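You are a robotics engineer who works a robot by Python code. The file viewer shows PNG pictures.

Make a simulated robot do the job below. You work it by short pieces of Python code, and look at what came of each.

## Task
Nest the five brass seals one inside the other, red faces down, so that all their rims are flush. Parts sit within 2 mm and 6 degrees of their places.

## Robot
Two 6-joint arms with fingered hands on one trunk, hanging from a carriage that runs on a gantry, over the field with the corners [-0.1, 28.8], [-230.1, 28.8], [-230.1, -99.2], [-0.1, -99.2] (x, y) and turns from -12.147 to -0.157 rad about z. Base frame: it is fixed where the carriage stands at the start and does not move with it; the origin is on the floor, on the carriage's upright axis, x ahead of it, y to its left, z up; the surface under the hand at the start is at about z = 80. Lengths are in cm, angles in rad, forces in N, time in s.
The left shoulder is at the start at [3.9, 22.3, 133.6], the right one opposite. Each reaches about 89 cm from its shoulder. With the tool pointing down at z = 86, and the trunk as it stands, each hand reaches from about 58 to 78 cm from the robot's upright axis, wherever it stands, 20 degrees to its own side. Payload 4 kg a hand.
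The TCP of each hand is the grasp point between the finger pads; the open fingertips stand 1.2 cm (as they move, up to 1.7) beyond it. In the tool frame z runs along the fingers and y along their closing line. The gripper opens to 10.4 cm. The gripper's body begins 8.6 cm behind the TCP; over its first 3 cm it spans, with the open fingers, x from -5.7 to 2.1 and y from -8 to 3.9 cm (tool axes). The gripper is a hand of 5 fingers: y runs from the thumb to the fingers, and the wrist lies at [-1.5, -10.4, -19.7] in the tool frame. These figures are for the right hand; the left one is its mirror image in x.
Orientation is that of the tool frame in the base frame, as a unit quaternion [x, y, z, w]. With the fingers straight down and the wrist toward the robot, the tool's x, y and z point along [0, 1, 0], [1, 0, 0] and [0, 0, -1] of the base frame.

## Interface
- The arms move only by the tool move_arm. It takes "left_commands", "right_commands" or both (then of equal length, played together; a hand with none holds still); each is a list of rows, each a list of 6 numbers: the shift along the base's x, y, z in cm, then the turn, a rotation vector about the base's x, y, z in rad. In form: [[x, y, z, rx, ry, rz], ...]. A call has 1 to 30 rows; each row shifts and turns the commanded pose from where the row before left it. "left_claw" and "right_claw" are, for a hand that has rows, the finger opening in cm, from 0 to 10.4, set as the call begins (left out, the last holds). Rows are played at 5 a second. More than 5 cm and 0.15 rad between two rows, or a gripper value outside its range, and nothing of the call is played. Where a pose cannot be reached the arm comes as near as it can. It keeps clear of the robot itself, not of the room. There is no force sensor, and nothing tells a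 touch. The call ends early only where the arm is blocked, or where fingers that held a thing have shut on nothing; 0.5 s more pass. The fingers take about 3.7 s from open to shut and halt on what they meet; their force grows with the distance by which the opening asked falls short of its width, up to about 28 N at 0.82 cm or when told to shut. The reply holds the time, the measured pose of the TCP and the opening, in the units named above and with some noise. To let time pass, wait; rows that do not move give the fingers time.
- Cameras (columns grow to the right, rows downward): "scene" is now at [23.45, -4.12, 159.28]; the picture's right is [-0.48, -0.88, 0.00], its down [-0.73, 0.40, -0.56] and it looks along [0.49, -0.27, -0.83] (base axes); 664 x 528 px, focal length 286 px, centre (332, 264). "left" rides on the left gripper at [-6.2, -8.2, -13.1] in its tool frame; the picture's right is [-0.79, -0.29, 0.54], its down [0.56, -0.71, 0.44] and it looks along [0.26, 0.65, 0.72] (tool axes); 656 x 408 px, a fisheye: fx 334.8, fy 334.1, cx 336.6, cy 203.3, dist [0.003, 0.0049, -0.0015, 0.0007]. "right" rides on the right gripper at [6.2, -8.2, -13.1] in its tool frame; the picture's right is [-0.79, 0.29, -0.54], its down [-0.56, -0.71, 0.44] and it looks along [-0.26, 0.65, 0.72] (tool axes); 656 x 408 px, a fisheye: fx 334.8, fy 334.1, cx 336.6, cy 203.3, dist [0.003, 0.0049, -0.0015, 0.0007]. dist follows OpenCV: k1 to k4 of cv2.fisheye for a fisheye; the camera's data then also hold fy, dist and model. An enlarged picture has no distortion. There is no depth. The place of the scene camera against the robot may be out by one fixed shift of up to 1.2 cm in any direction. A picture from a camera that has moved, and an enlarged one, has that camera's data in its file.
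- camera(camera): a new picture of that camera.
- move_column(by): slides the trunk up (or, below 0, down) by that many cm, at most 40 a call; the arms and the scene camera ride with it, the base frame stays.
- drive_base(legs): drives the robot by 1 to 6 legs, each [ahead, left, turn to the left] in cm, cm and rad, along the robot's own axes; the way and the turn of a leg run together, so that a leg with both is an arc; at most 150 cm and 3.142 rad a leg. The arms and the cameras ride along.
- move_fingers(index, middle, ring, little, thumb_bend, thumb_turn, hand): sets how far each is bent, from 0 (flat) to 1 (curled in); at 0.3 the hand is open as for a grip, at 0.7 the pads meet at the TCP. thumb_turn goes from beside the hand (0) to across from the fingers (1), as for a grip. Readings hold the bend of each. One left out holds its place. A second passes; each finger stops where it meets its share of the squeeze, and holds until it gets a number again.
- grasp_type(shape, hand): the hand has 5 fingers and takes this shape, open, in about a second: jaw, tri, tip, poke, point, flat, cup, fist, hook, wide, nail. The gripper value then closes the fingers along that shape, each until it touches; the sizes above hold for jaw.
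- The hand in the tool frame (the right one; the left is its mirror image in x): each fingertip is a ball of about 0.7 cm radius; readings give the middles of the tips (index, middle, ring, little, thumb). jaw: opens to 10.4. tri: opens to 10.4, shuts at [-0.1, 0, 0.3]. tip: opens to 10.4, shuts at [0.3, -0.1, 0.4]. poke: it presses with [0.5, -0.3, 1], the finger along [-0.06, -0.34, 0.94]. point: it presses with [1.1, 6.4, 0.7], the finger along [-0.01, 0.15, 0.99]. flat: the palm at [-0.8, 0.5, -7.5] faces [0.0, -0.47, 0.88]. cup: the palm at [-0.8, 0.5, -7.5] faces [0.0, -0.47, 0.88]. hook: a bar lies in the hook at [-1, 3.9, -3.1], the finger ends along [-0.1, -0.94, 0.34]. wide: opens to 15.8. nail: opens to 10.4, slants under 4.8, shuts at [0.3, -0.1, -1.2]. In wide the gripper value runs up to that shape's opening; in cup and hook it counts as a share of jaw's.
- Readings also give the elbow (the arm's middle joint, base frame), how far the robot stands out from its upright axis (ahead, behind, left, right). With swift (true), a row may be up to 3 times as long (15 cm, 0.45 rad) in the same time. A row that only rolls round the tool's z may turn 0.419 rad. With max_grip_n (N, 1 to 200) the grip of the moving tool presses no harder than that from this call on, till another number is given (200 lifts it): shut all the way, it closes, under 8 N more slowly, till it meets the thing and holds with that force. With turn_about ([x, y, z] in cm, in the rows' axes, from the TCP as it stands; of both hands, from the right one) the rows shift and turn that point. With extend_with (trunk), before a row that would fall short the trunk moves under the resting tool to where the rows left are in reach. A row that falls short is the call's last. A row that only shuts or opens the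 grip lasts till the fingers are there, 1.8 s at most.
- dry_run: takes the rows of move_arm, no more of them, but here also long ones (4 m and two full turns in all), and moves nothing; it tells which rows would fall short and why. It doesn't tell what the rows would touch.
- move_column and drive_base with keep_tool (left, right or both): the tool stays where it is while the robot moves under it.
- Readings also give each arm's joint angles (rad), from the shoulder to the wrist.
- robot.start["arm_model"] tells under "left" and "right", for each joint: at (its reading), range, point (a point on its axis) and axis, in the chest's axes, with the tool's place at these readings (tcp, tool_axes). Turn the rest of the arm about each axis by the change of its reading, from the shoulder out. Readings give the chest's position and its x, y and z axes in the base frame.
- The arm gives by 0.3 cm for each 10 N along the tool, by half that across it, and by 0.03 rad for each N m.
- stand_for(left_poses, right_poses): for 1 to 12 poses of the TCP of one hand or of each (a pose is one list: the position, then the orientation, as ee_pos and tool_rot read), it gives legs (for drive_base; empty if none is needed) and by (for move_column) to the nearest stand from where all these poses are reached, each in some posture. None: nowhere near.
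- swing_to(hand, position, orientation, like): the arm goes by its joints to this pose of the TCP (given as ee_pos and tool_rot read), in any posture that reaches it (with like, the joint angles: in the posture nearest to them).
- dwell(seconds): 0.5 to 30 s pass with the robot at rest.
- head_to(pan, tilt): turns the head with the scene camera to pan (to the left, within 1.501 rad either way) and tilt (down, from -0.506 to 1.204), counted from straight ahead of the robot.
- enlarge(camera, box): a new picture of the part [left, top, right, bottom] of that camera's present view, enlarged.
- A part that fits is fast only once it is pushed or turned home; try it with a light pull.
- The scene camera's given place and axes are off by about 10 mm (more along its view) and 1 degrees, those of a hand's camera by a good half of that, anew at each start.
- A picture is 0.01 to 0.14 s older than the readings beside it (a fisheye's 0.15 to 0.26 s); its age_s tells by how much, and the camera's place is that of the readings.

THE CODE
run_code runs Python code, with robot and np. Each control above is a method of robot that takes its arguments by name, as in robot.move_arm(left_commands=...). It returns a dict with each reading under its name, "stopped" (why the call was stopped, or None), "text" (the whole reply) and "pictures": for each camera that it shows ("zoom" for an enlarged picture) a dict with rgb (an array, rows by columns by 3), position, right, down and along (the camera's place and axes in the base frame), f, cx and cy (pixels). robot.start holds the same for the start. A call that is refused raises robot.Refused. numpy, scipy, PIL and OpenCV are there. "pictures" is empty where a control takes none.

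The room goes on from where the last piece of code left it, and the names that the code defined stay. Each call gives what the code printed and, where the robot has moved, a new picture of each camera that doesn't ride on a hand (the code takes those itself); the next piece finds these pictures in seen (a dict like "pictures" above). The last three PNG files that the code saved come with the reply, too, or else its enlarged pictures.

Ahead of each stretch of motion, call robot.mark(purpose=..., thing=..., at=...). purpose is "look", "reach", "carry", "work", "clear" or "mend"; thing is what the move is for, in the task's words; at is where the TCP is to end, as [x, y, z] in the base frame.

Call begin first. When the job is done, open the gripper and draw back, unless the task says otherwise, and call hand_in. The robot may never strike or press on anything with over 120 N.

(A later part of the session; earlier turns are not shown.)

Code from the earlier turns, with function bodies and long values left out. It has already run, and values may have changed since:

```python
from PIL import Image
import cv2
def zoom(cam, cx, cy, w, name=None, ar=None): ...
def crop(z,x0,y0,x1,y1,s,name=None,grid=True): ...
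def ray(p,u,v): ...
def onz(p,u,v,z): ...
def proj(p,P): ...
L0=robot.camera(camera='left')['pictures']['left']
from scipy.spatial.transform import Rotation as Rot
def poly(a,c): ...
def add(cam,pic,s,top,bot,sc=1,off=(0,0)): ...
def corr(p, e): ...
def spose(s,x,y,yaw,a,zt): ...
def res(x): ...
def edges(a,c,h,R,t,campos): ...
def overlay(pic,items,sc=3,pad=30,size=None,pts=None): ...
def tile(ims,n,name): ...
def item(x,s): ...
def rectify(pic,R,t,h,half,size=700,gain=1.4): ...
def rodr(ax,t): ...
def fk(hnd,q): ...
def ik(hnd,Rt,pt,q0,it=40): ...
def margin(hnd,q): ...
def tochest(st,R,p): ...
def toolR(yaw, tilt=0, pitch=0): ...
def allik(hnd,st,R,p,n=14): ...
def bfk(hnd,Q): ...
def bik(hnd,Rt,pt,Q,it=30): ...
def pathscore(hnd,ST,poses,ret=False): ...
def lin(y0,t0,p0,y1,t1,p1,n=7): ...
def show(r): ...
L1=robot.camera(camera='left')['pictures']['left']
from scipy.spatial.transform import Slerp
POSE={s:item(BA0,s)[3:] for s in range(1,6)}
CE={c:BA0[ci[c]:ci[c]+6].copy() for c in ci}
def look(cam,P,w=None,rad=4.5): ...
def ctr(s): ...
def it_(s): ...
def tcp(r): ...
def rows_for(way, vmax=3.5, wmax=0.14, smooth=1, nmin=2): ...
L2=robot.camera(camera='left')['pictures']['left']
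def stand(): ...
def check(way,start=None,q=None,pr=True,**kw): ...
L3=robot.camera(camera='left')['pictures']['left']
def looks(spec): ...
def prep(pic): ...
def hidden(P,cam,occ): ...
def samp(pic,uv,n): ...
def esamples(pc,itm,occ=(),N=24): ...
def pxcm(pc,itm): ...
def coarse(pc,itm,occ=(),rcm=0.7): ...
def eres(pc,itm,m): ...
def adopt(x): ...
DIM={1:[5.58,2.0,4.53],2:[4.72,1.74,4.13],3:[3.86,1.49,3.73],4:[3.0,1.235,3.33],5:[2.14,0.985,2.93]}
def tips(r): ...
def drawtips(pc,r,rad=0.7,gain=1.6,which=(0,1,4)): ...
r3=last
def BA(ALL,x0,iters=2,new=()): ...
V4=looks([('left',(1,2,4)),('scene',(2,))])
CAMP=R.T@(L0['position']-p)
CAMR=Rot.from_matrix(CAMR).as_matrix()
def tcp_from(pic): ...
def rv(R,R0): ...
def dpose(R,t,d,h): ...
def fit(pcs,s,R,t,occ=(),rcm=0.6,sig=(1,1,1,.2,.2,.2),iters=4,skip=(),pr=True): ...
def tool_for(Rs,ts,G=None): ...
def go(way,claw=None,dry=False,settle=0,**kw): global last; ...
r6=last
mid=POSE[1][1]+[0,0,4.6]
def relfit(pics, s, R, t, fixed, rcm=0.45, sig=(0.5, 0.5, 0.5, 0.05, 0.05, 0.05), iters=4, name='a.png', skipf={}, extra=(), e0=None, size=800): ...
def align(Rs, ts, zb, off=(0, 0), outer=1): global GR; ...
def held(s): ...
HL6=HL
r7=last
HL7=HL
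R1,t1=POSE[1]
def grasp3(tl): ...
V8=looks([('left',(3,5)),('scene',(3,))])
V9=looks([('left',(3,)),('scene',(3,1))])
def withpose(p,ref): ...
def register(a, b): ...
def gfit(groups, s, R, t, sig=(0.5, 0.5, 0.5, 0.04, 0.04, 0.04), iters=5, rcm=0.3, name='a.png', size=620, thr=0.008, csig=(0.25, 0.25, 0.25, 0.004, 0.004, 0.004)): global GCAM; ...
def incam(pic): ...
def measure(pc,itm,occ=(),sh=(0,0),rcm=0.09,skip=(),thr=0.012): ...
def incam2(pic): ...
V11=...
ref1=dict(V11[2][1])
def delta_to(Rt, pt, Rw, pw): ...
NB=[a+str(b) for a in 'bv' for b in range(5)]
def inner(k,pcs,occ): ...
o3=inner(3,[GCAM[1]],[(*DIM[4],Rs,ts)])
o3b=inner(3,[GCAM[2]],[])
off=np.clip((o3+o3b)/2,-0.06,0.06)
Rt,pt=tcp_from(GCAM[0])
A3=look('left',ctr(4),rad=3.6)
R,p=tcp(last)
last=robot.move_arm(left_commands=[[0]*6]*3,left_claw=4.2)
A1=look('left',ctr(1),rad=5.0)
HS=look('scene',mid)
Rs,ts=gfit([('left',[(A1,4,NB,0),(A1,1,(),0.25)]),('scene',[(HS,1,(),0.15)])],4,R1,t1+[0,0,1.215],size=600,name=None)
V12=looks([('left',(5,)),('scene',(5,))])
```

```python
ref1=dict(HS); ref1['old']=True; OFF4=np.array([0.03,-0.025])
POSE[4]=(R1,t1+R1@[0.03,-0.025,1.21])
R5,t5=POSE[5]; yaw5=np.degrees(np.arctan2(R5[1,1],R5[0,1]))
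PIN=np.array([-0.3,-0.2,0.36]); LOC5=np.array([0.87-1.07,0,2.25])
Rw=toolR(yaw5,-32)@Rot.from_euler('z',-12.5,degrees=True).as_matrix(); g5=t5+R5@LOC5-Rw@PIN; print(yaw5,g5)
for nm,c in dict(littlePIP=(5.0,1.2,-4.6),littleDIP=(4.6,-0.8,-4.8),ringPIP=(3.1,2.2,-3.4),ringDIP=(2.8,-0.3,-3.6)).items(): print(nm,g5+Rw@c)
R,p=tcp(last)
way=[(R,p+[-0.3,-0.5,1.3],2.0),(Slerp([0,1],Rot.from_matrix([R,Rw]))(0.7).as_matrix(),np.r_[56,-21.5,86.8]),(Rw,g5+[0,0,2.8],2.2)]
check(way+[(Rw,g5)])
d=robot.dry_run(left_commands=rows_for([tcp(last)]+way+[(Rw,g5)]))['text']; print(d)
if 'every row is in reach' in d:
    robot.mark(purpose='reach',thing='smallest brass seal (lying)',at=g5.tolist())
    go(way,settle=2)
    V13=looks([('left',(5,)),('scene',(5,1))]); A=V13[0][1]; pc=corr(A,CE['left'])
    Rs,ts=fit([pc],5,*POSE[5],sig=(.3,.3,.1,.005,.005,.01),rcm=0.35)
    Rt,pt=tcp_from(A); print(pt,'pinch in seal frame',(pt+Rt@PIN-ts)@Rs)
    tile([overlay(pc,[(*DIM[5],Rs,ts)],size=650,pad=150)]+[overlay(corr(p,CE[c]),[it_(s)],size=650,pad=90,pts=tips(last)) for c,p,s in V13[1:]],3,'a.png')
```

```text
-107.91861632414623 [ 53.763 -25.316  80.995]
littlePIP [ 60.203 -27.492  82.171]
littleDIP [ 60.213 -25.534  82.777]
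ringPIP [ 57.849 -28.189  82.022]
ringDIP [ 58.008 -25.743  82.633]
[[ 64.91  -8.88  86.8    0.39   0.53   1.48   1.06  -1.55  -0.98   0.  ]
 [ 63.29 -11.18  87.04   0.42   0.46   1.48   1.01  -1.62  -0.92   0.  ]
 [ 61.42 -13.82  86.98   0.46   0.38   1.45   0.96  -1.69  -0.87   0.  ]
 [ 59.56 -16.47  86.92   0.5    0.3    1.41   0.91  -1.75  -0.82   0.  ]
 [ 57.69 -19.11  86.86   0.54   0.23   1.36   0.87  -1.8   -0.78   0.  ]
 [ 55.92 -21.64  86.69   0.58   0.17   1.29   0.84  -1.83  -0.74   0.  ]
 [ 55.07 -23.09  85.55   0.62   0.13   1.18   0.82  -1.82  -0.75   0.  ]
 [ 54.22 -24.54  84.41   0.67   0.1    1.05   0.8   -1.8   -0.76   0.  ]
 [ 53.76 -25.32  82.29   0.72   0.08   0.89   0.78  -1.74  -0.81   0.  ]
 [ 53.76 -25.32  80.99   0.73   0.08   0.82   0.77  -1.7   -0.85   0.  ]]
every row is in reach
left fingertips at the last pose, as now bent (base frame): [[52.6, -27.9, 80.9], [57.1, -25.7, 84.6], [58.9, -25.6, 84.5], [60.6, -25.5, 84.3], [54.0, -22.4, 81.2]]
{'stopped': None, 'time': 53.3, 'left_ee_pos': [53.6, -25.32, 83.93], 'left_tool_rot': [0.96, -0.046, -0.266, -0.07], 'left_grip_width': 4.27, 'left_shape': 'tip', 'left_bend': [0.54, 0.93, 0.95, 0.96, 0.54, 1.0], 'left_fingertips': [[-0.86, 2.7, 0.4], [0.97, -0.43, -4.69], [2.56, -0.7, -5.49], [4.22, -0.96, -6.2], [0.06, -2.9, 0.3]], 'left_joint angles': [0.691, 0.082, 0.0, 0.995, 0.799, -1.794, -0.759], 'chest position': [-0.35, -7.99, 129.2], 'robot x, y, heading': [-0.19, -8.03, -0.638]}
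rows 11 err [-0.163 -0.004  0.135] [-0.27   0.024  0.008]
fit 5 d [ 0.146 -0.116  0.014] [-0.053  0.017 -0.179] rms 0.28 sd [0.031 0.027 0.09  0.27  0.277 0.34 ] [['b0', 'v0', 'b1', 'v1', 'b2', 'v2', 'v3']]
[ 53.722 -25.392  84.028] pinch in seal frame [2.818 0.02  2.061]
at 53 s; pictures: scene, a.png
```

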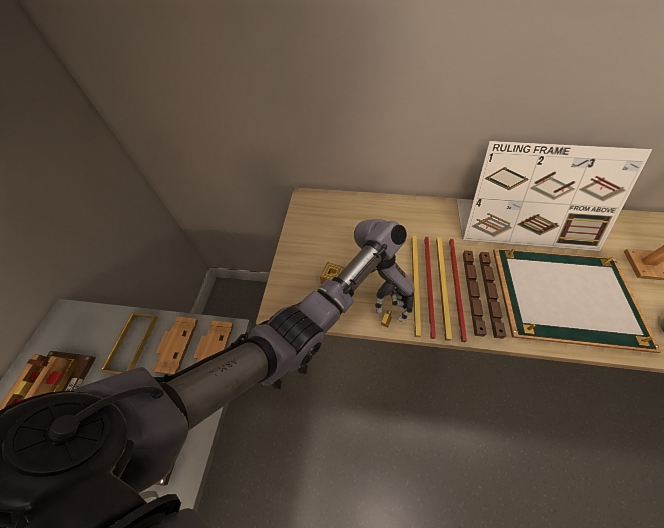

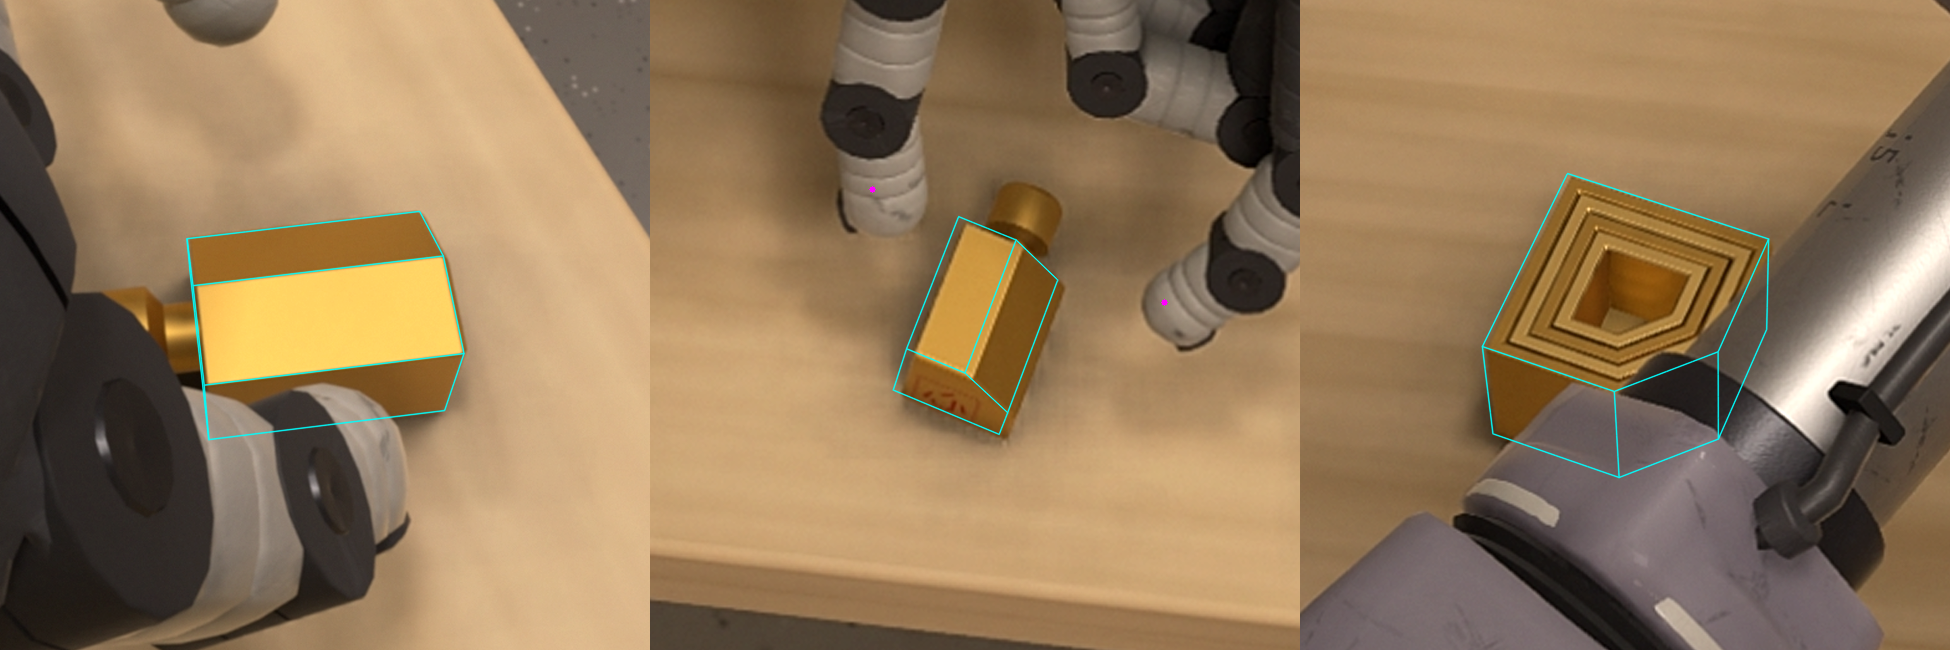

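```python
R,p=tcp(last); dv=R5@[0,0,0.2]
go([(R,p+dv+[0,0,-1.6]),(R,p+dv+[0,0,-2.88],0.8)],vmax=1.2,settle=1)
A=look('left',ctr(5),rad=3.8); pc=corr(A,CE['left']); B=look('scene',ctr(5))
Rs,ts=fit([pc],5,*POSE[5],sig=(.3,.3,.1,.005,.005,.01),rcm=0.35)
Rt,pt=tcp_from(A); loc=(pt+Rt@PIN-ts)@Rs; print(pt,'pinch in seal frame',loc,((np.array(last['left_fingertips'])@Rt.T+pt-ts)@Rs)[[0,4]]); G9=(Rt.T@Rs,Rt.T@(ts-pt))
tile([overlay(pc,[(*DIM[5],Rs,ts)],size=750,pad=180),overlay(corr(B,CE['scene']),[it_(5)],size=750,pad=70)],2,'a.png')
```

```text
{'stopped': None, 'time': 54.4, 'left_ee_pos': [53.96, -25.52, 81.08], 'left_tool_rot': [0.96, -0.047, -0.267, -0.07], 'left_grip_width': 4.26, 'left_shape': 'tip', 'left_bend': [0.55, 0.93, 0.95, 0.96, 0.54, 1.0], 'left_fingertips': [[-0.86, 2.7, 0.4], [0.97, -0.43, -4.69], [2.56, -0.7, -5.49], [4.22, -0.96, -6.2], [0.06, -2.9, 0.3]], 'left_joint angles': [0.742, 0.077, 0.0, 0.808, 0.777, -1.7, -0.857], 'chest position': [-0.36, -7.99, 129.21], 'robot x, y, heading': [-0.19, -8.03, -0.638]}
rows 5 err [ 0.17  -0.138  0.03 ] [-0.025  0.118 -0.102]
fit 5 d [ 0.072  0.049 -0.053] [ 0.002 -0.008 -0.035] rms 0.24 sd [0.037 0.029 0.094 0.247 0.272 0.317] [['b0', 'v0', 'b1', 'v1', 'b2', 'v2', 'v3']]
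[ 54.047 -25.426  81.244] pinch in seal frame [0.102 0.085 2.501] [[ 0.04   3.038  2.544]
 [ 0.262 -2.63   2.34 ]]
at 54 s; pictures: scene, a.png
```

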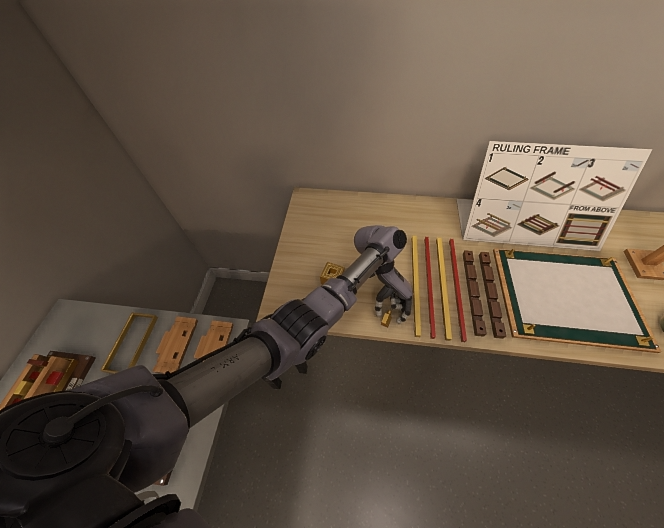

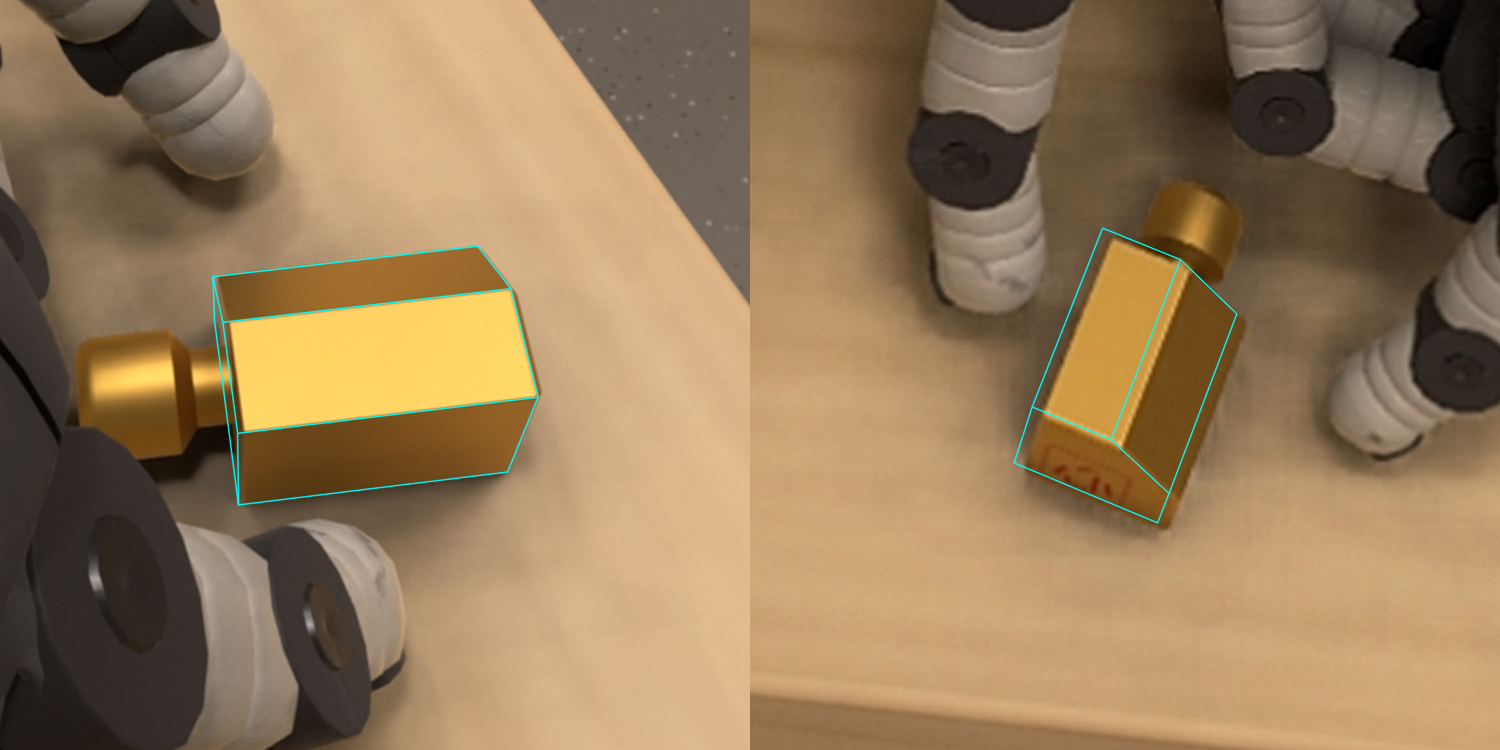

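```python
pcB=corr(B,CE['scene']); RsB,tsB=fit([pcB],5,*POSE[5],sig=(.3,.3,.02,.001,.001,.002),rcm=0.35)
ims=[];OR=[]
for P,Rr,tt in ((pc,Rs,ts),(pcB,RsB,tsB)):
    for L in ([0,3.0,2.45],[0.15,-2.6,2.25]):
        u,v=proj(P,tt+Rr@L)[0]; w=3.0*pxcm(P,it_(5)); sc=600/w
        M=np.array([[sc,0,300-sc*u],[0,sc,300-sc*v]]); im=np.clip(cv2.warpAffine(P['rgb'],M,(600,600),flags=cv2.INTER_CUBIC)*1.4,0,255).astype(np.uint8)
        cv2.circle(im,(300,300),140,(0,255,255),1); cv2.circle(im,(300,300),2,(0,255,255),-1); ims.append(im); OR.append((P,Rr,tt,u,v,sc))
tile(ims,2,'a.png')
```

```text
fit 5 d [-0.117 -0.151 -0.   ] [0.001 0.001 0.006] rms 0.62 sd [0.016 0.01  0.02  0.057 0.057 0.11 ] [['b0', 't1', 'b1', 'v1', 'b2', 'v2', 'v3', 'b4']]
at 54 s; pictures: a.png
```

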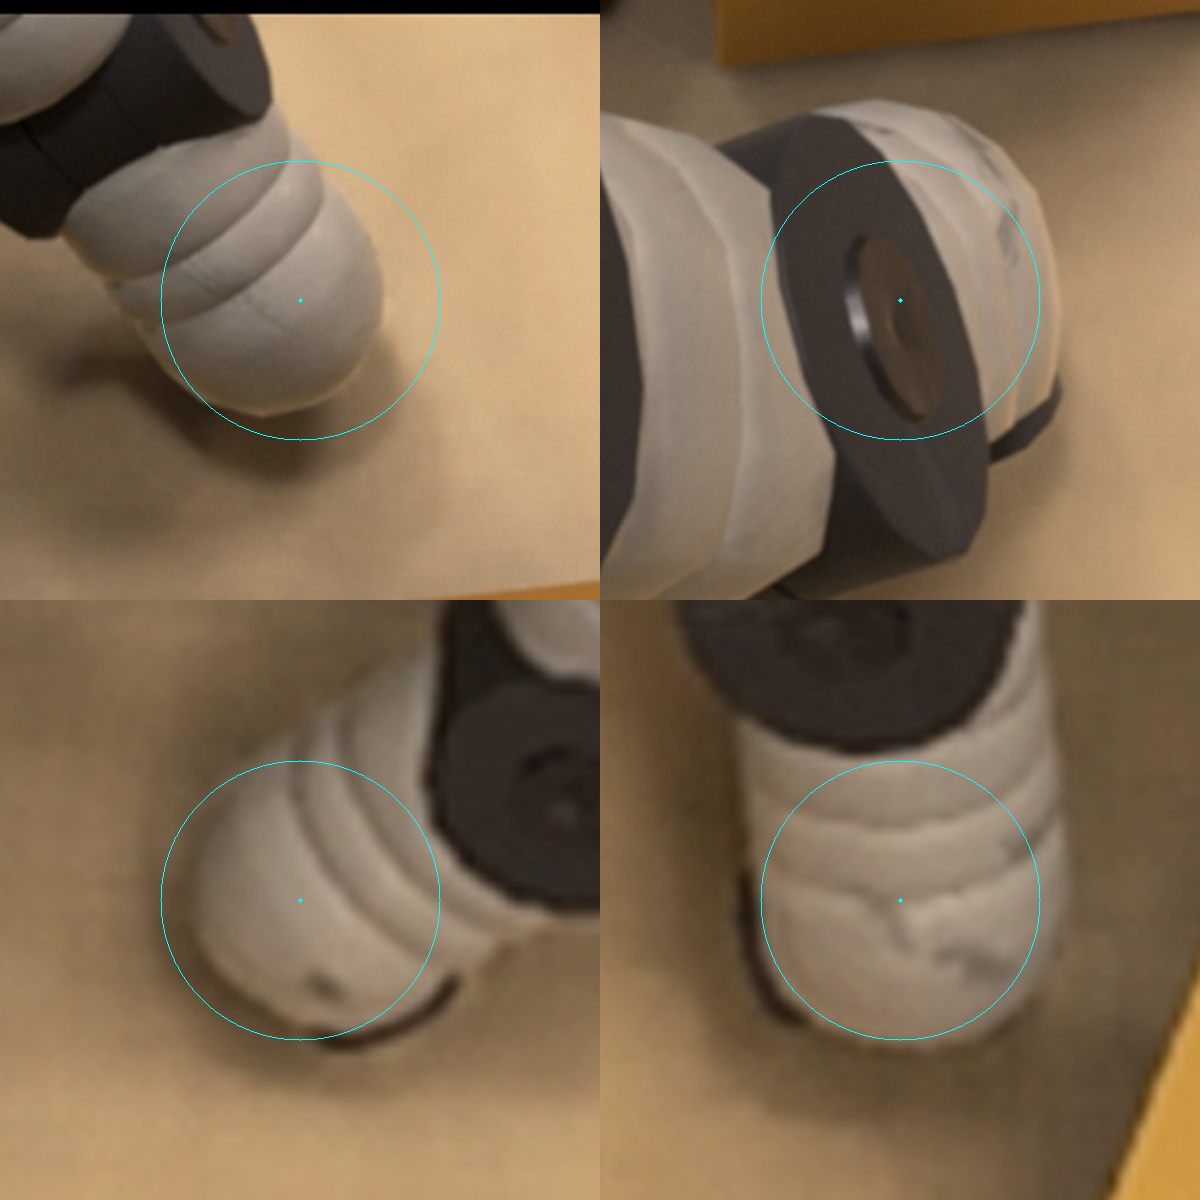

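```python
def tri2(ks,pts):
    A_=np.zeros((3,3));b=np.zeros(3);L=[]
    for k,(x_,y_) in zip(ks,pts):
        P,Rr,tt,u,v,sc=OR[k]; o,d=ray(P,u+(x_-300)/sc,v+(y_-300)/sc); o=Rr.T@(o-tt); d=Rr.T@d; Q=np.eye(3)-np.outer(d,d); A_+=Q;b+=Q@o;L.append((Q,o))
    X=np.linalg.solve(A_,b); return X,[np.linalg.norm(Q@(X-o)).round(3) for Q,o in L]
print('index',tri2((0,2),[(262,290),(318,300)])); print('thumb',tri2((1,3),[(290,275),(312,295)]))
```

```text
index (array([-0.135,  3.12 ,  2.599]), [np.float64(0.063), np.float64(0.063)])
thumb (array([ 0.241, -2.534,  2.273]), [np.float64(0.026), np.float64(0.026)])
at 54 s; pictures: none, as the robot has not moved
```

```python
dv=R5@[-0.22,-0.1,-0.2]; dr=R5@[0,0,np.radians(-3)]
row=np.r_[dv,dr]
last=robot.move_arm(left_commands=[(row*0.6).tolist(),(row*0.4).tolist()],left_claw=3.2); show(last)
last=robot.move_arm(left_commands=[[0]*6]*3,left_claw=0,max_grip_n=12); show(last)
A=look('left',ctr(5),rad=3.8); pc=corr(A,CE['left']); B=look('scene',ctr(5))
Rs,ts=fit([pc],5,*POSE[5],sig=(.3,.3,.15,.1,.05,.1),rcm=0.4)
Rt,pt=tcp_from(A); print(pt,((np.array(last['left_fingertips'])@Rt.T+pt-ts)@Rs)[[0,4]]); GR=(Rt.T@Rs,Rt.T@(ts-pt))
tile([overlay(pc,[(*DIM[5],Rs,ts)],size=750,pad=150),overlay(corr(B,CE['scene']),[(*DIM[5],RsB,tsB)],size=750,pad=60)],2,'a.png')
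```

```text
{'stopped': None, 'time': 55.3, 'left_ee_pos': [53.85, -25.28, 80.94], 'left_tool_rot': [0.961, -0.053, -0.269, -0.048], 'left_grip_width': 3.1, 'left_shape': 'tip', 'left_bend': [0.66, 0.95, 0.97, 0.98, 0.59, 1.0], 'left_fingertips': [[-0.7, 1.55, 0.17], [1.01, -0.34, -5.0], [2.64, -0.69, -5.77], [4.23, -0.97, -6.43], [-0.21, -1.77, 0.19]], 'left_joint angles': [0.723, 0.096, 0.0, 0.829, 0.829, -1.695, -0.878], 'chest position': [-0.34, -7.96, 129.2], 'robot x, y, heading': [-0.19, -8.03, -0.638]}
{'stopped': None, 'time': 56.5, 'left_ee_pos': [53.97, -25.2, 80.92], 'left_tool_rot': [0.961, -0.053, -0.269, -0.049], 'left_grip_width': 2.03, 'left_shape': 'tip', 'left_bend': [0.66, 0.99, 1.0, 1.0, 0.62, 1.0], 'left_fingertips': [[-0.65, 1.33, 0.3], [0.93, -0.32, -5.67], [2.7, -0.65, -6.43], [4.16, -0.98, -6.91], [-0.15, -1.74, 0.21]], 'left_joint angles': [0.723, 0.096, 0.0, 0.831, 0.829, -1.696, -0.874], 'chest position': [-0.33, -7.98, 129.2], 'robot x, y, heading': [-0.19, -8.03, -0.638]}
fit 5 d [-0.126  0.094  0.039] [-0.187 -0.635 -0.131] rms 0.29 sd [0.023 0.033 0.075 0.521 0.572 0.428] [['b0', 'v0', 't1', 'b1', 'v1', 'b2', 'v2', 'v3', 't4']]
[ 53.917 -25.108  81.194] [[ 0.071  1.374  2.505]
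 [ 0.092 -1.736  2.405]]
at 57 s; pictures: scene, a.png
```

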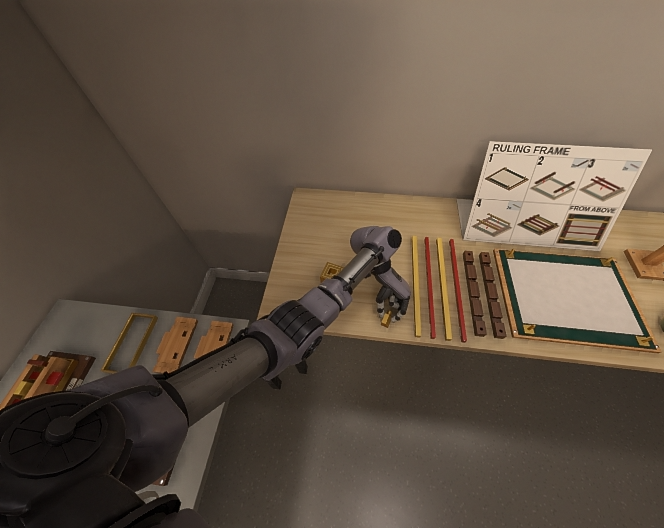

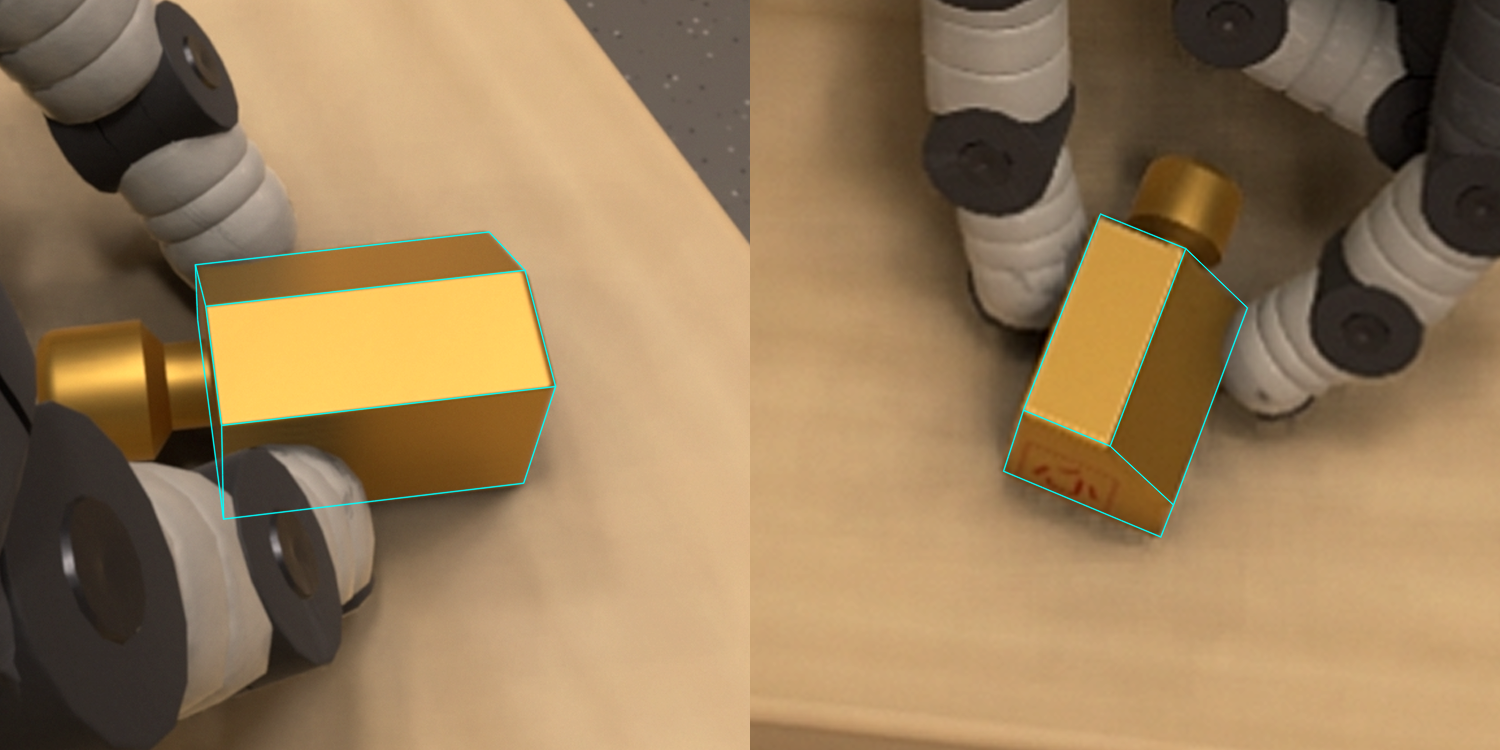

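```python
Rh,ph=tool_for(R1,t1+[0,0,4.54+1.0])
robot.mark(purpose='carry',thing='smallest brass seal, into the fourth',at=[float(ph[0]),float(ph[1]),85.9])
R,p=tcp(last)
go([(R,p+[0,0,0.6],0.4),(R,p+[0,0.2,2.5],0.9)])
held(5)
A=look('left',ctr(5),rad=3.8); pc=corr(A,CE['left']); B=look('scene',ctr(5)); pcB=corr(B,CE['scene'])
Rs,ts=fit([pc],5,*incam(A),sig=(.4,.4,.4,.2,.2,.2),rcm=0.5)
Rt,pt=tcp_from(A); print(pt,((np.array(last['left_fingertips'])@Rt.T+pt-ts)@Rs)[[0,4]])
tile([overlay(pc,[(*DIM[5],Rs,ts)],size=750,pad=150),overlay(pcB,[(*DIM[5],Rs,ts)],size=750,pad=60)],2,'a.png')
```

```text
{'stopped': None, 'time': 58.0, 'left_ee_pos': [53.72, -25.24, 83.4], 'left_tool_rot': [0.96, -0.054, -0.272, -0.046], 'left_grip_width': 1.94, 'left_shape': 'tip', 'left_bend': [0.65, 1.0, 1.0, 1.0, 0.62, 1.0], 'left_fingertips': [[-0.72, 1.49, 0.42], [1.02, -0.25, -5.86], [2.67, -0.38, -6.58], [4.25, -0.68, -6.92], [0.02, -1.71, 0.21]], 'left_joint angles': [0.686, 0.103, 0.0, 0.97, 0.859, -1.768, -0.798], 'chest position': [-0.38, -7.99, 129.2], 'robot x, y, heading': [-0.19, -8.03, -0.638]}
rows 5 err [-0.25 -0.24 -0.02] [-0.337  0.385 -0.007]
fit 5 d [ 0.042 -0.016 -0.175] [-3.663 -3.687 -2.587] rms 0.33 sd [0.023 0.036 0.08  0.513 0.543 0.39 ] [['t0', 'b0', 'v0', 't1', 'b1', 'v1', 't2', 'b2', 'v2', 't3', 'v3', 't4']]
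[ 53.684 -24.986  83.437] [[ 0.033  1.51   2.446]
 [ 0.166 -1.779  2.441]]
at 58 s; pictures: scene, a.png
```

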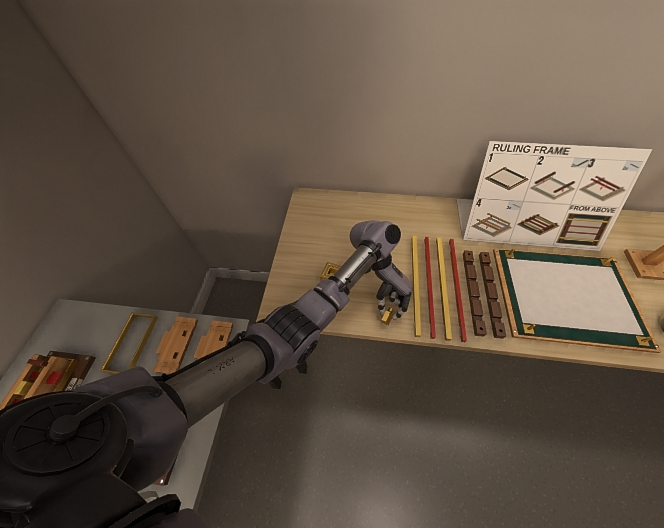

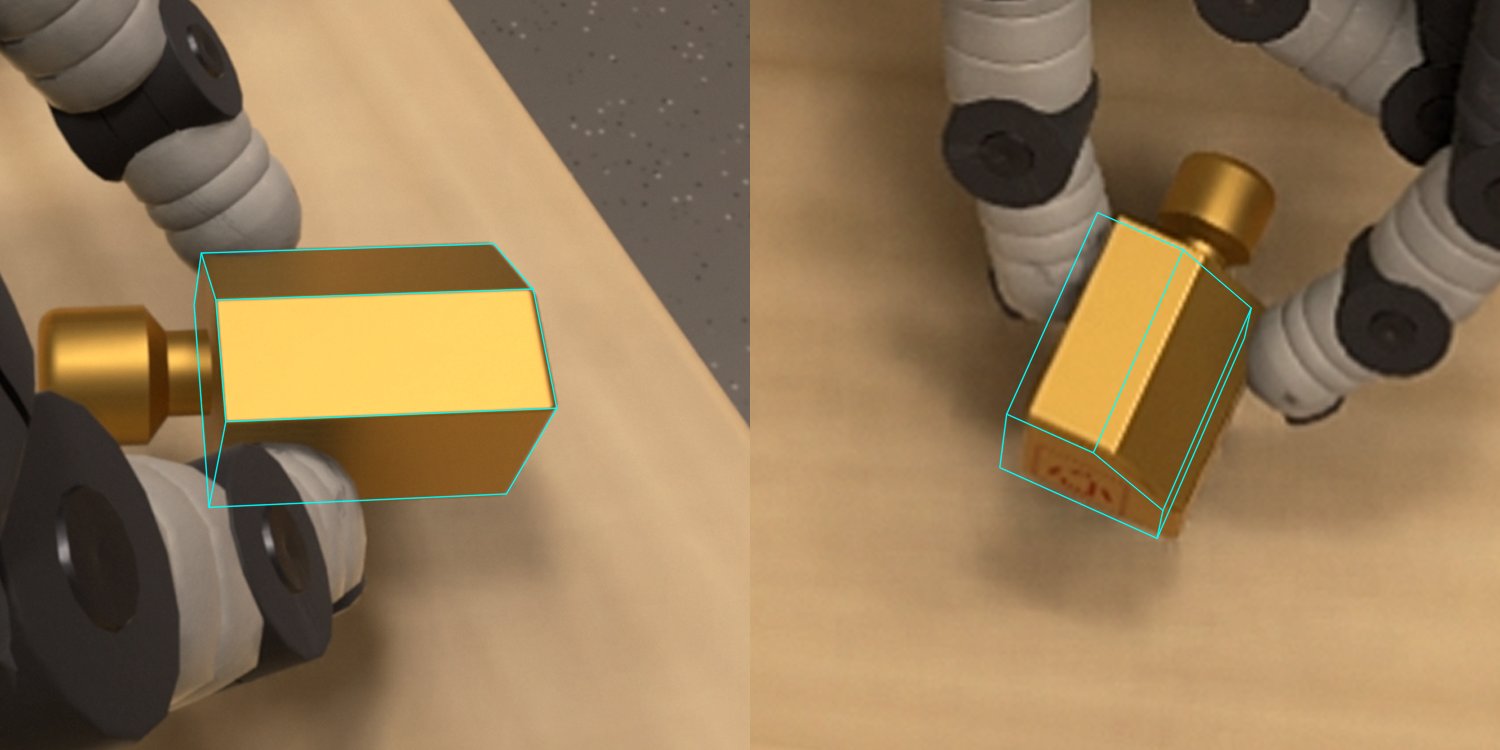

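```python
GR=(Rt.T@Rs,Rt.T@(ts-pt))
Rh,ph=tool_for(R1,t1+[0,0,4.54+1.0]); print(ph,rv(Rh,toolR(-105,58)),'cam',ph+Rh@CAMP,'wrist',ph+Rh@[1.5,-10.4,-19.7])
R,p=tcp(last); SL=Slerp([0,1],Rot.from_matrix([R,Rh]))
way=[(SL(0.3).as_matrix(),np.r_[56,-21.5,87.8]),(SL(0.85).as_matrix(),ph+[-1.5,-2.2,1.1]),(Rh,ph,2.0)]
check(way+[(Rh,ph-[0,0,2.6])],wmax=0.125)
d=robot.dry_run(left_commands=rows_for([tcp(last)]+way+[(Rh,ph-[0,0,2.6])]))['text']; print(d)
if 'every row is in reach' in d:
    go(way,settle=3,wmax=0.125); held(5)
    A3=look('left',ctr(5),rad=3.4); A1=look('left',ctr(1),rad=5.0); HS=look('scene',mid); print(register(ref1,HS))
    Rs,ts=gfit([('left',[(A3,5,(),0.2),(A1,1,(),0.3)]),('scene',[(ref1,1,(),0.15),(HS,5,tuple(NB)+('t0','t1','t2','t3','t4'),0)])],5,*incam(A3),size=750,sig=(.5,.5,.5,.1,.1,.1))
```

```text
[64.427 -8.107 88.461] [-11.253   8.247   6.776] cam [51.648  2.349 89.833] wrist [51.645  6.755 99.148]
[[ 54.09 -24.63  84.12   0.63   0.11   1.1    0.85  -1.77  -0.78   0.  ]
 [ 54.71 -23.61  85.32   0.55   0.13   1.31   0.84  -1.76  -0.77   0.01]
 [ 55.33 -22.59  86.52   0.48   0.16   1.47   0.82  -1.73  -0.77   0.  ]
 [ 55.96 -21.57  87.72   0.41   0.18   1.61   0.8   -1.69  -0.79   0.  ]
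 [ 56.96 -19.95  88.04   0.34   0.23   1.71   0.8   -1.61  -0.82   0.  ]
 [ 57.99 -18.29  88.3    0.27   0.28   1.79   0.8   -1.52  -0.86   0.  ]
 [ 59.02 -16.63  88.57   0.19   0.34   1.87   0.81  -1.4   -0.9    0.  ]
 [ 60.04 -14.96  88.83   0.12   0.4    1.92   0.81  -1.26  -0.94   0.  ]
 [ 61.07 -13.3   89.09   0.03   0.46   1.96   0.81  -1.1   -0.98   0.  ]
 [ 62.1  -11.64  89.35  -0.05   0.52   1.98   0.82  -0.93  -1.02   0.  ]
 [ 63.09 -10.07  89.44  -0.12   0.57   1.98   0.81  -0.75  -1.08   0.  ]
 [ 63.91  -8.87  88.84  -0.18   0.59   1.96   0.82  -0.57  -1.17   0.  ]
 [ 64.43  -8.11  87.22  -0.21   0.57   1.9    0.89  -0.45  -1.31   0.01]
 [ 64.43  -8.11  85.86  -0.2    0.55   1.87   0.93  -0.44  -1.38   0.  ]]
every row is in reach
left fingertips at the last pose, as now bent (base frame): [[64.2, -9.5, 85.3], [60.6, -6.3, 90.1], [61.2, -5.7, 91.7], [61.9, -5.2, 93.1], [64.9, -6.3, 85.3]]
{'stopped': None, 'time': 61.3, 'left_ee_pos': [64.31, -7.81, 88.25], 'left_tool_rot': [0.894, -0.007, 0.429, 0.129], 'left_grip_width': 1.85, 'left_shape': 'tip', 'left_bend': [0.65, 1.0, 1.0, 1.0, 0.63, 1.0], 'left_fingertips': [[-0.72, 1.49, 0.42], [1.02, -0.25, -5.86], [2.67, -0.38, -6.58], [4.25, -0.68, -6.92], [-0.03, -1.74, 0.32]], 'left_joint angles': [-0.229, 0.599, 0.0, 1.936, 0.85, -0.442, -1.243], 'chest position': [-0.37, -7.99, 129.2], 'robot x, y, heading': [-0.19, -8.04, -0.638]}
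rows 16 err [-0.117  0.297 -0.211] [-0.329  0.036  0.273]
(0.92, array([-0.026, -0.348], dtype=float32))
rms 0.81 sd [0.072 0.06  0.028 0.566 0.596 0.701]
cams [[ 0.077  0.007 -0.039 -0.    -0.005 -0.003]
 [ 0.008 -0.083  0.096  0.    -0.001 -0.001]]
0 5 {'b0': 0.3, 'v0': 0.6, 't1': 0.2, 'b1': 0.3, 'v1': 1.6, 't2': 0.4, 'b2': 0.5, 'v2': 0.1, 'v3': 0.2, 't4': 0.2}
0 1 {'t0': 0.5, 'b0': 0.5, 'v0': 0.4, 't1': 2.5, 'b1': 0.2, 'v1': 2.8, 't2': 0.2, 'b2': 0.2, 'v2': 0.2, 't3': 0.3, 'v3': 0.1, 't4': 0.3}
1 1 {'t0': 4.6, 't1': 0.0, 'b1': 0.5, 'v1': 0.6, 't2': 0.9, 'b2': 0.6, 'v2': 0.9, 't3': 0.4, 'b3': 0.9, 'v3': 1.8, 't4': 0.0}
1 5 None
bottom centre rel. to outer seal [ 0.305 -0.131  5.229] rot [ 2.392 -2.044  2.788]
at 61 s; pictures: scene, a.png
```

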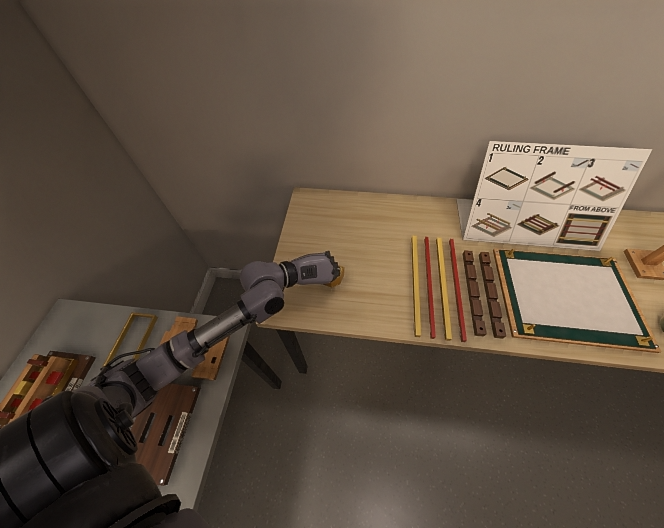

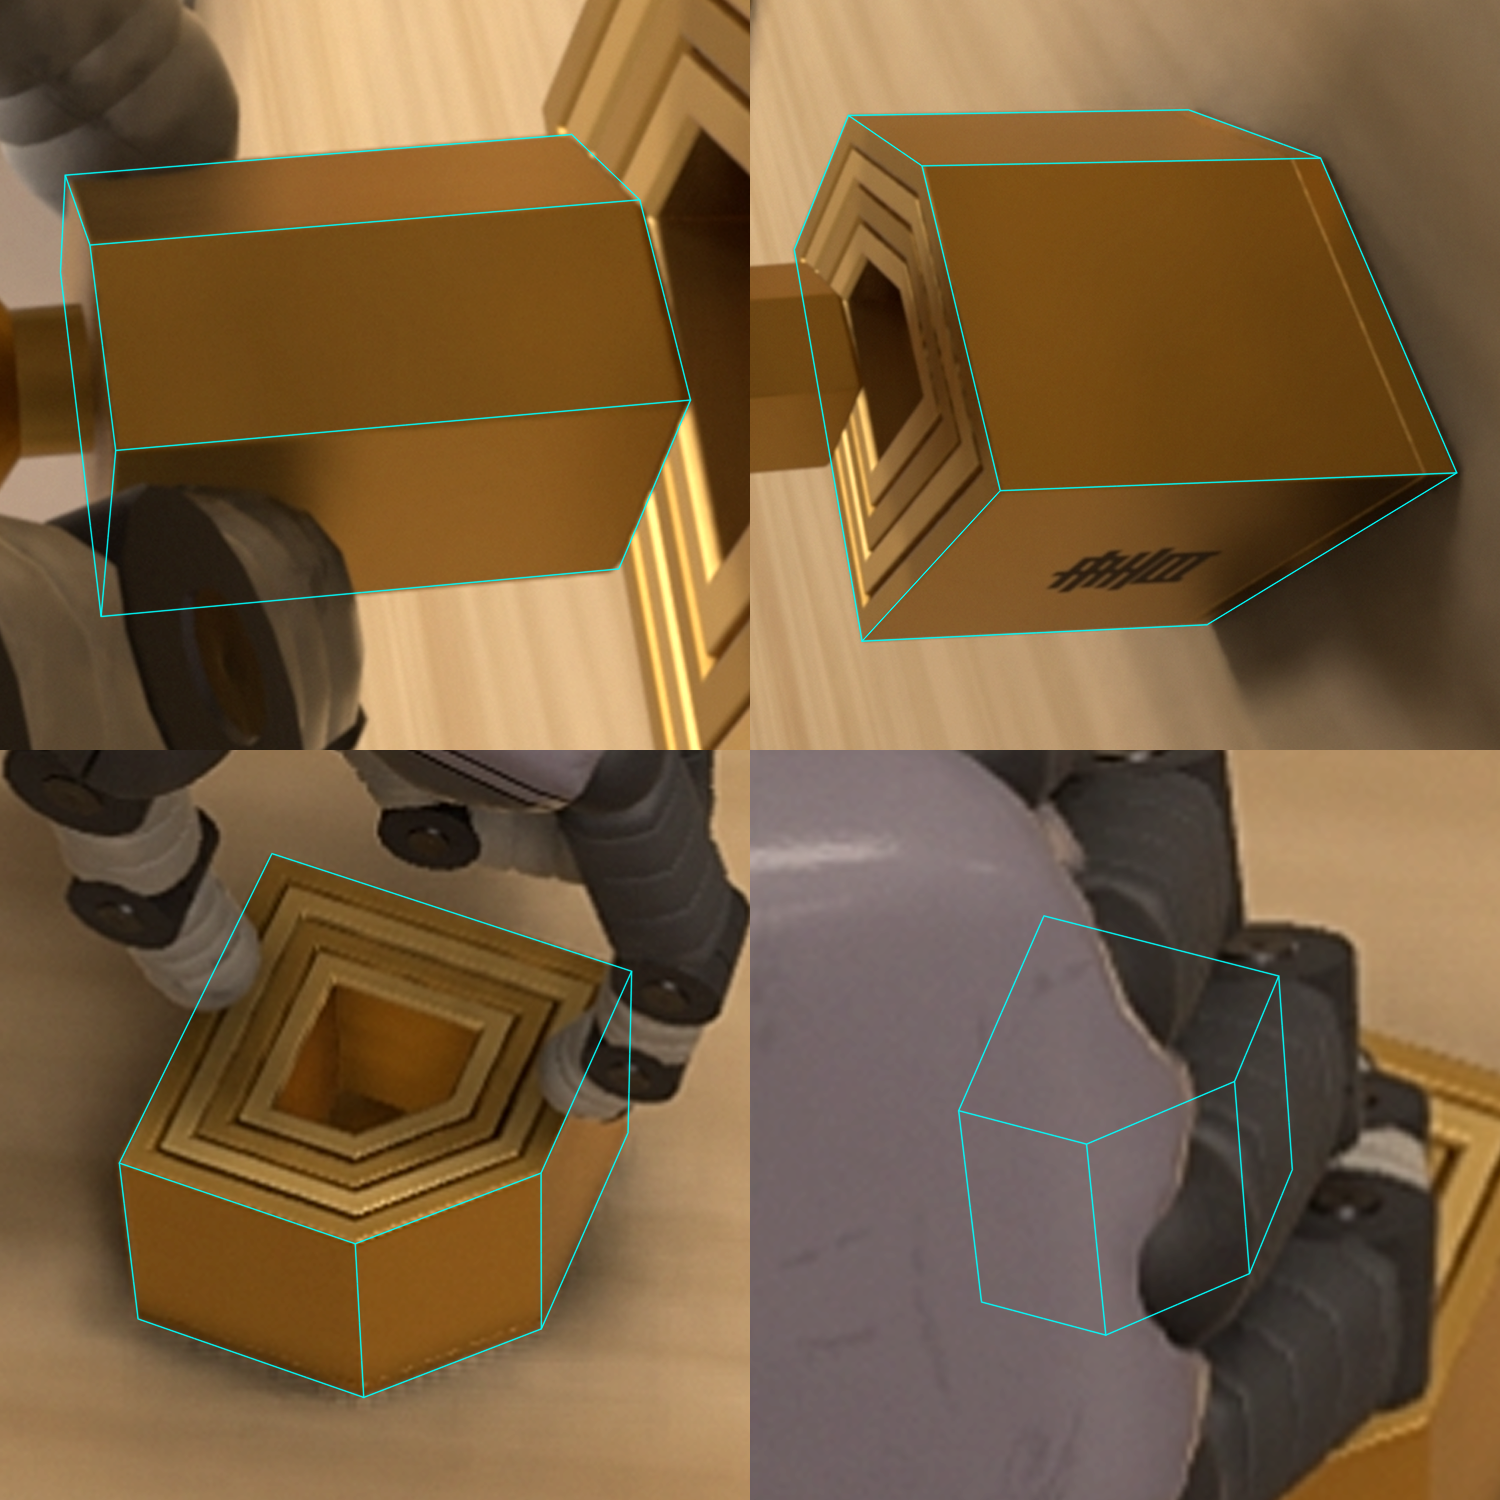

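```python
Rs5,ts5=Rs,ts; cam5=GCAM[0]
PL=np.array([0,0,2.45])
def camxyz(pc_,R_,t_,L=PL): return np.array([pc_['right'],pc_['down'],pc_['along']])@(t_+R_@L-pc_['position'])
print('now',camxyz(cam5,Rs5,ts5),np.linalg.norm(camxyz(cam5,Rs5,ts5)))
def cam_from_reading(pic,p,q):
    R=Rot.from_quat(q).as_matrix(); o=dict(pic); o['position']=np.array(p)+R@CAMP2; o['right'],o['down'],o['along']=(R@CAMR).T; return o
pairs=[(L0,robot.start['left_ee_pos'],robot.start['left_tool_rot']),(L1,[59.6,-29.22,106.16],[0.893,0.449,0,0]),(L2,[60.79,-27.12,101.32],[0.756,0.654,0,-0.001]),(L3,r3['left_ee_pos'],r3['left_tool_rot']),(V4[0][1],[64.39,-21.29,83.4],[0.218,0.976,-0.001,0]),(HL6,r6['left_ee_pos'],r6['left_tool_rot']),(HL7,r7['left_ee_pos'],r7['left_tool_rot']),(V8[0][1],[54.19,-5.04,85.31],[0.975,-0.067,-0.209,-0.015]),(V9[0][1],[54.28,-4.91,81.97],[0.975,-0.067,-0.209,-0.014]),(V11[0][1],[75.86,-0.44,86.16],[0.998,0.067,-0.003,-0.002]),
 (V13[0][1],[53.6,-25.32,83.93],[0.96,-0.046,-0.266,-0.07]),(A,[53.72,-25.24,83.4],[0.96,-0.054,-0.272,-0.046]),(A3,last['left_ee_pos'],last['left_tool_rot'])]
D=np.array([Rot.from_quat(q).as_matrix().T@(pic['position']-np.array(p)) for pic,p,q in pairs]); CAMP2=D.mean(0); print(CAMP2,D.std(0))
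C=np.array([0,0,1.46])
for nm,pc_,rd in (('hover',corr(V13[0][1],CE['left']),pairs[10][1:]),('pre',OR[0][0],([53.96,-25.52,81.08],[0.96,-0.047,-0.267,-0.07]))):
    R_,t_=fit([pc_],5,*POSE[5],sig=(1,1,1,.1,.1,.1),rcm=0.35)
    pr_=corr(cam_from_reading(pc_,*rd),CE['left'])
    print(nm,'fit dist',np.linalg.norm(camxyz(pc_,R_,t_,C)),'by picture pose',np.linalg.norm(camxyz(pc_,*POSE5,C)) if 'POSE5' in dir() else np.linalg.norm(camxyz(pc_,R5,t5,C)),'by reading',np.linalg.norm(camxyz(pr_,R5,t5,C))) if False else None
    R_,t_=fit([pc_],5,R5,t5,sig=(1,1,1,.1,.1,.1),rcm=0.35)
    print(nm,'fit dist',np.linalg.norm(camxyz(pc_,R_,t_,C)),'by picture pose',np.linalg.norm(camxyz(pc_,R5,t5,C)),'by reading',np.linalg.norm(camxyz(pr_,R5,t5,C)))
pc_=corr(A,CE['left']); R_,t_=fit([pc_],5,*incam(A),sig=(1,1,1,.1,.1,.1),rcm=0); print('lifted',camxyz(pc_,R_,t_),np.linalg.norm(camxyz(pc_,R_,t_)))
pb=corr(withpose(B,OR[2][0]),np.zeros(6)); pb['position']=pb['position']-(tsB-t5)
for pp in (pc_,corr(cam_from_reading(A,*pairs[11][1:]),CE['left'])):
    R2_,t2_=fit([pp,pb],5,R_,t_,sig=(1,1,1,.02,.02,.02),rcm=0.4); print('two views',np.linalg.norm(camxyz(pp,R2_,t2_)))
pr_=corr(cam_from_reading(A3,*pairs[12][1:]),CE['left']); T=np.array([0,0,4.54])
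print('nest dist: fit',np.linalg.norm(camxyz(cam5,R1,t1,T)),'picture',np.linalg.norm(camxyz(corr(A3,CE['left']),R1,t1,T)),'reading',np.linalg.norm(camxyz(pr_,R1,t1,T)))
```

```text
now [ 0.699  3.262 16.574] 16.906354916851242
[ -6.098  -8.202 -13.103] [0.11  0.093 0.085]
fit 5 d [0. 0. 0.] [0. 0. 0.] rms 0.00 sd [1.  1.  1.  5.7 5.7 5.7] [None]
fit 5 d [ 0.211 -0.05   0.226] [ 0.303 -0.166 -0.318] rms 0.34 sd [0.084 0.081 0.262 0.876 1.489 0.658] [['b0', 'v0', 'b1', 'v1', 'b2', 'v2', 'v3']]
hover fit dist 19.215081594150035 by picture pose 19.45196235860997 by reading 19.404641054283623
fit 5 d [0. 0. 0.] [0. 0. 0.] rms 0.00 sd [1.  1.  1.  5.7 5.7 5.7] [None]
fit 5 d [ 0.057  0.036 -0.093] [ 0.021 -0.06  -0.073] rms 0.16 sd [0.048 0.037 0.121 0.542 1.108 0.546] [['b0', 'v0', 'b1', 'v1', 'b2', 'v2', 'v3']]
pre fit dist 16.98696720812334 by picture pose 16.926432723589198 by reading 16.771491478158595
fit 5 d [-0.002 -0.003 -0.007] [-0.02  -0.009 -0.009] rms 0.31 sd [0.023 0.037 0.082 0.514 0.535 0.398] [['t0', 'b0', 'v0', 't1', 'b1', 'v1', 't2', 'b2', 'v2', 't3', 'v3', 't4']]
lifted [ 0.641  3.314 16.583] 16.922860363146825
fit 5 d [0.092 0.103 0.261] [ 0.367  0.411 -0.277] rms 0.85 sd [0.014 0.028 0.044 0.66  0.822 0.521] [['b0', 'v0', 'b1', 'v1', 't2', 'b2', 'v2', 'v3', 't4'], ['t1', 'b1', 'b2', 'b4']]
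two views 16.640366441212166
fit 5 d [ 0.068 -0.144  0.19 ] [-0.045  0.434 -0.061] rms 0.83 sd [0.012 0.023 0.043 0.585 0.516 0.421] [['t0', 'b0', 'v0', 't1', 'b1', 'v1', 't2', 'b2', 'v2', 't3', 'v3', 't4'], ['b0', 't1', 'b1', 'v1', 'v2', 'b4']]
two views 16.722634670158275
nest dist: fit 17.840937440090727 picture 17.82103341322914 reading 17.897693712689904
at 61 s; pictures: none, as the robot has not moved
```

```python
RC=robot.camera(camera='right')['pictures']['right']; Image.fromarray(cv2.resize(RC['rgb'],None,fx=2,fy=2)).save('a.png')
print(proj(corr(RC,CE['right']),mid),RC['position'],last['right_ee_pos'],last['right_joint angles'])
Rr=Rot.from_quat(last['right_tool_rot']).as_matrix(); pr=np.array(last['right_ee_pos']); qr=np.array(last['right_joint angles'])
def moved(pic,dR,p0,p1):
    o=dict(pic); o['position']=p1+dR@(pic['position']-p0)
    for k in ('right','down','along'): o[k]=dR@pic[k]
    return o
for ang in (10,15,20,25,30,40):
    dR=Rot.from_euler('z',ang,degrees=True).as_matrix(); o=corr(moved(RC,dR,pr,pr),CE['right']); q,e=ik('right',*tochest(stand(),dR@Rr,pr),qr)
    d=o['position']-mid; print(ang,proj(o,mid),R1.T@d/np.linalg.norm(d),np.linalg.norm(d),q,round(e,2))
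Rt,pt=tcp(last)
for nm,c in dict(tip=(-0.72,1.49,0.42),DIP=(-0.8,2.6,-0.8),PIP=(-1,3.8,-2.9),MCP=(-1.3,2.5,-7.5),midPIP=(1,2.5,-3.3)).items(): print(nm,R1.T@(pt+Rt@c-t1))
```

```text
[[-98.196  46.082]] [ 20.59 -55.08 121.75] [23.37, -64.76, 108.69] [0.567, 0.204, 0.0, 2.086, 0.223, -1.997, 0.11]
10 [[-40.208  10.661]] [0.428 0.756 0.495] 75.60272009355396 [ 0.555  0.298  0.     2.095  0.437 -1.969  0.067] 0.0
15 [[-10.779  -2.053]] [0.432 0.757 0.49 ] 76.3842429816304 [ 0.553  0.343  0.     2.091  0.539 -1.949  0.038] 0.01
20 [[ 18.607 -11.755]] [0.436 0.758 0.485] 77.18648263059329 [ 0.553  0.385  0.     2.082  0.637 -1.93   0.001] 0.0
25 [[ 47.756 -18.679]] [0.438 0.76  0.48 ] 78.002789887137 [ 0.556  0.422  0.     2.068  0.728 -1.911 -0.043] 0.0
30 [[ 76.516 -23.046]] [0.44  0.762 0.475] 78.82661248754731 [ 0.562  0.454  0.     2.05   0.813 -1.897 -0.094] 0.0
40 [[132.407 -24.929]] [0.44  0.768 0.465] 80.47137164628421 [ 0.583  0.5    0.     2.002  0.962 -1.885 -0.216] 0.0
tip [0.215 1.255 7.785]
DIP [1.094 2.308 8.703]
PIP [ 2.737  3.451 10.076]
MCP [ 6.763  2.125 12.307]
midPIP [ 2.055  1.668 11.561]
at 61 s; pictures: a.png
```

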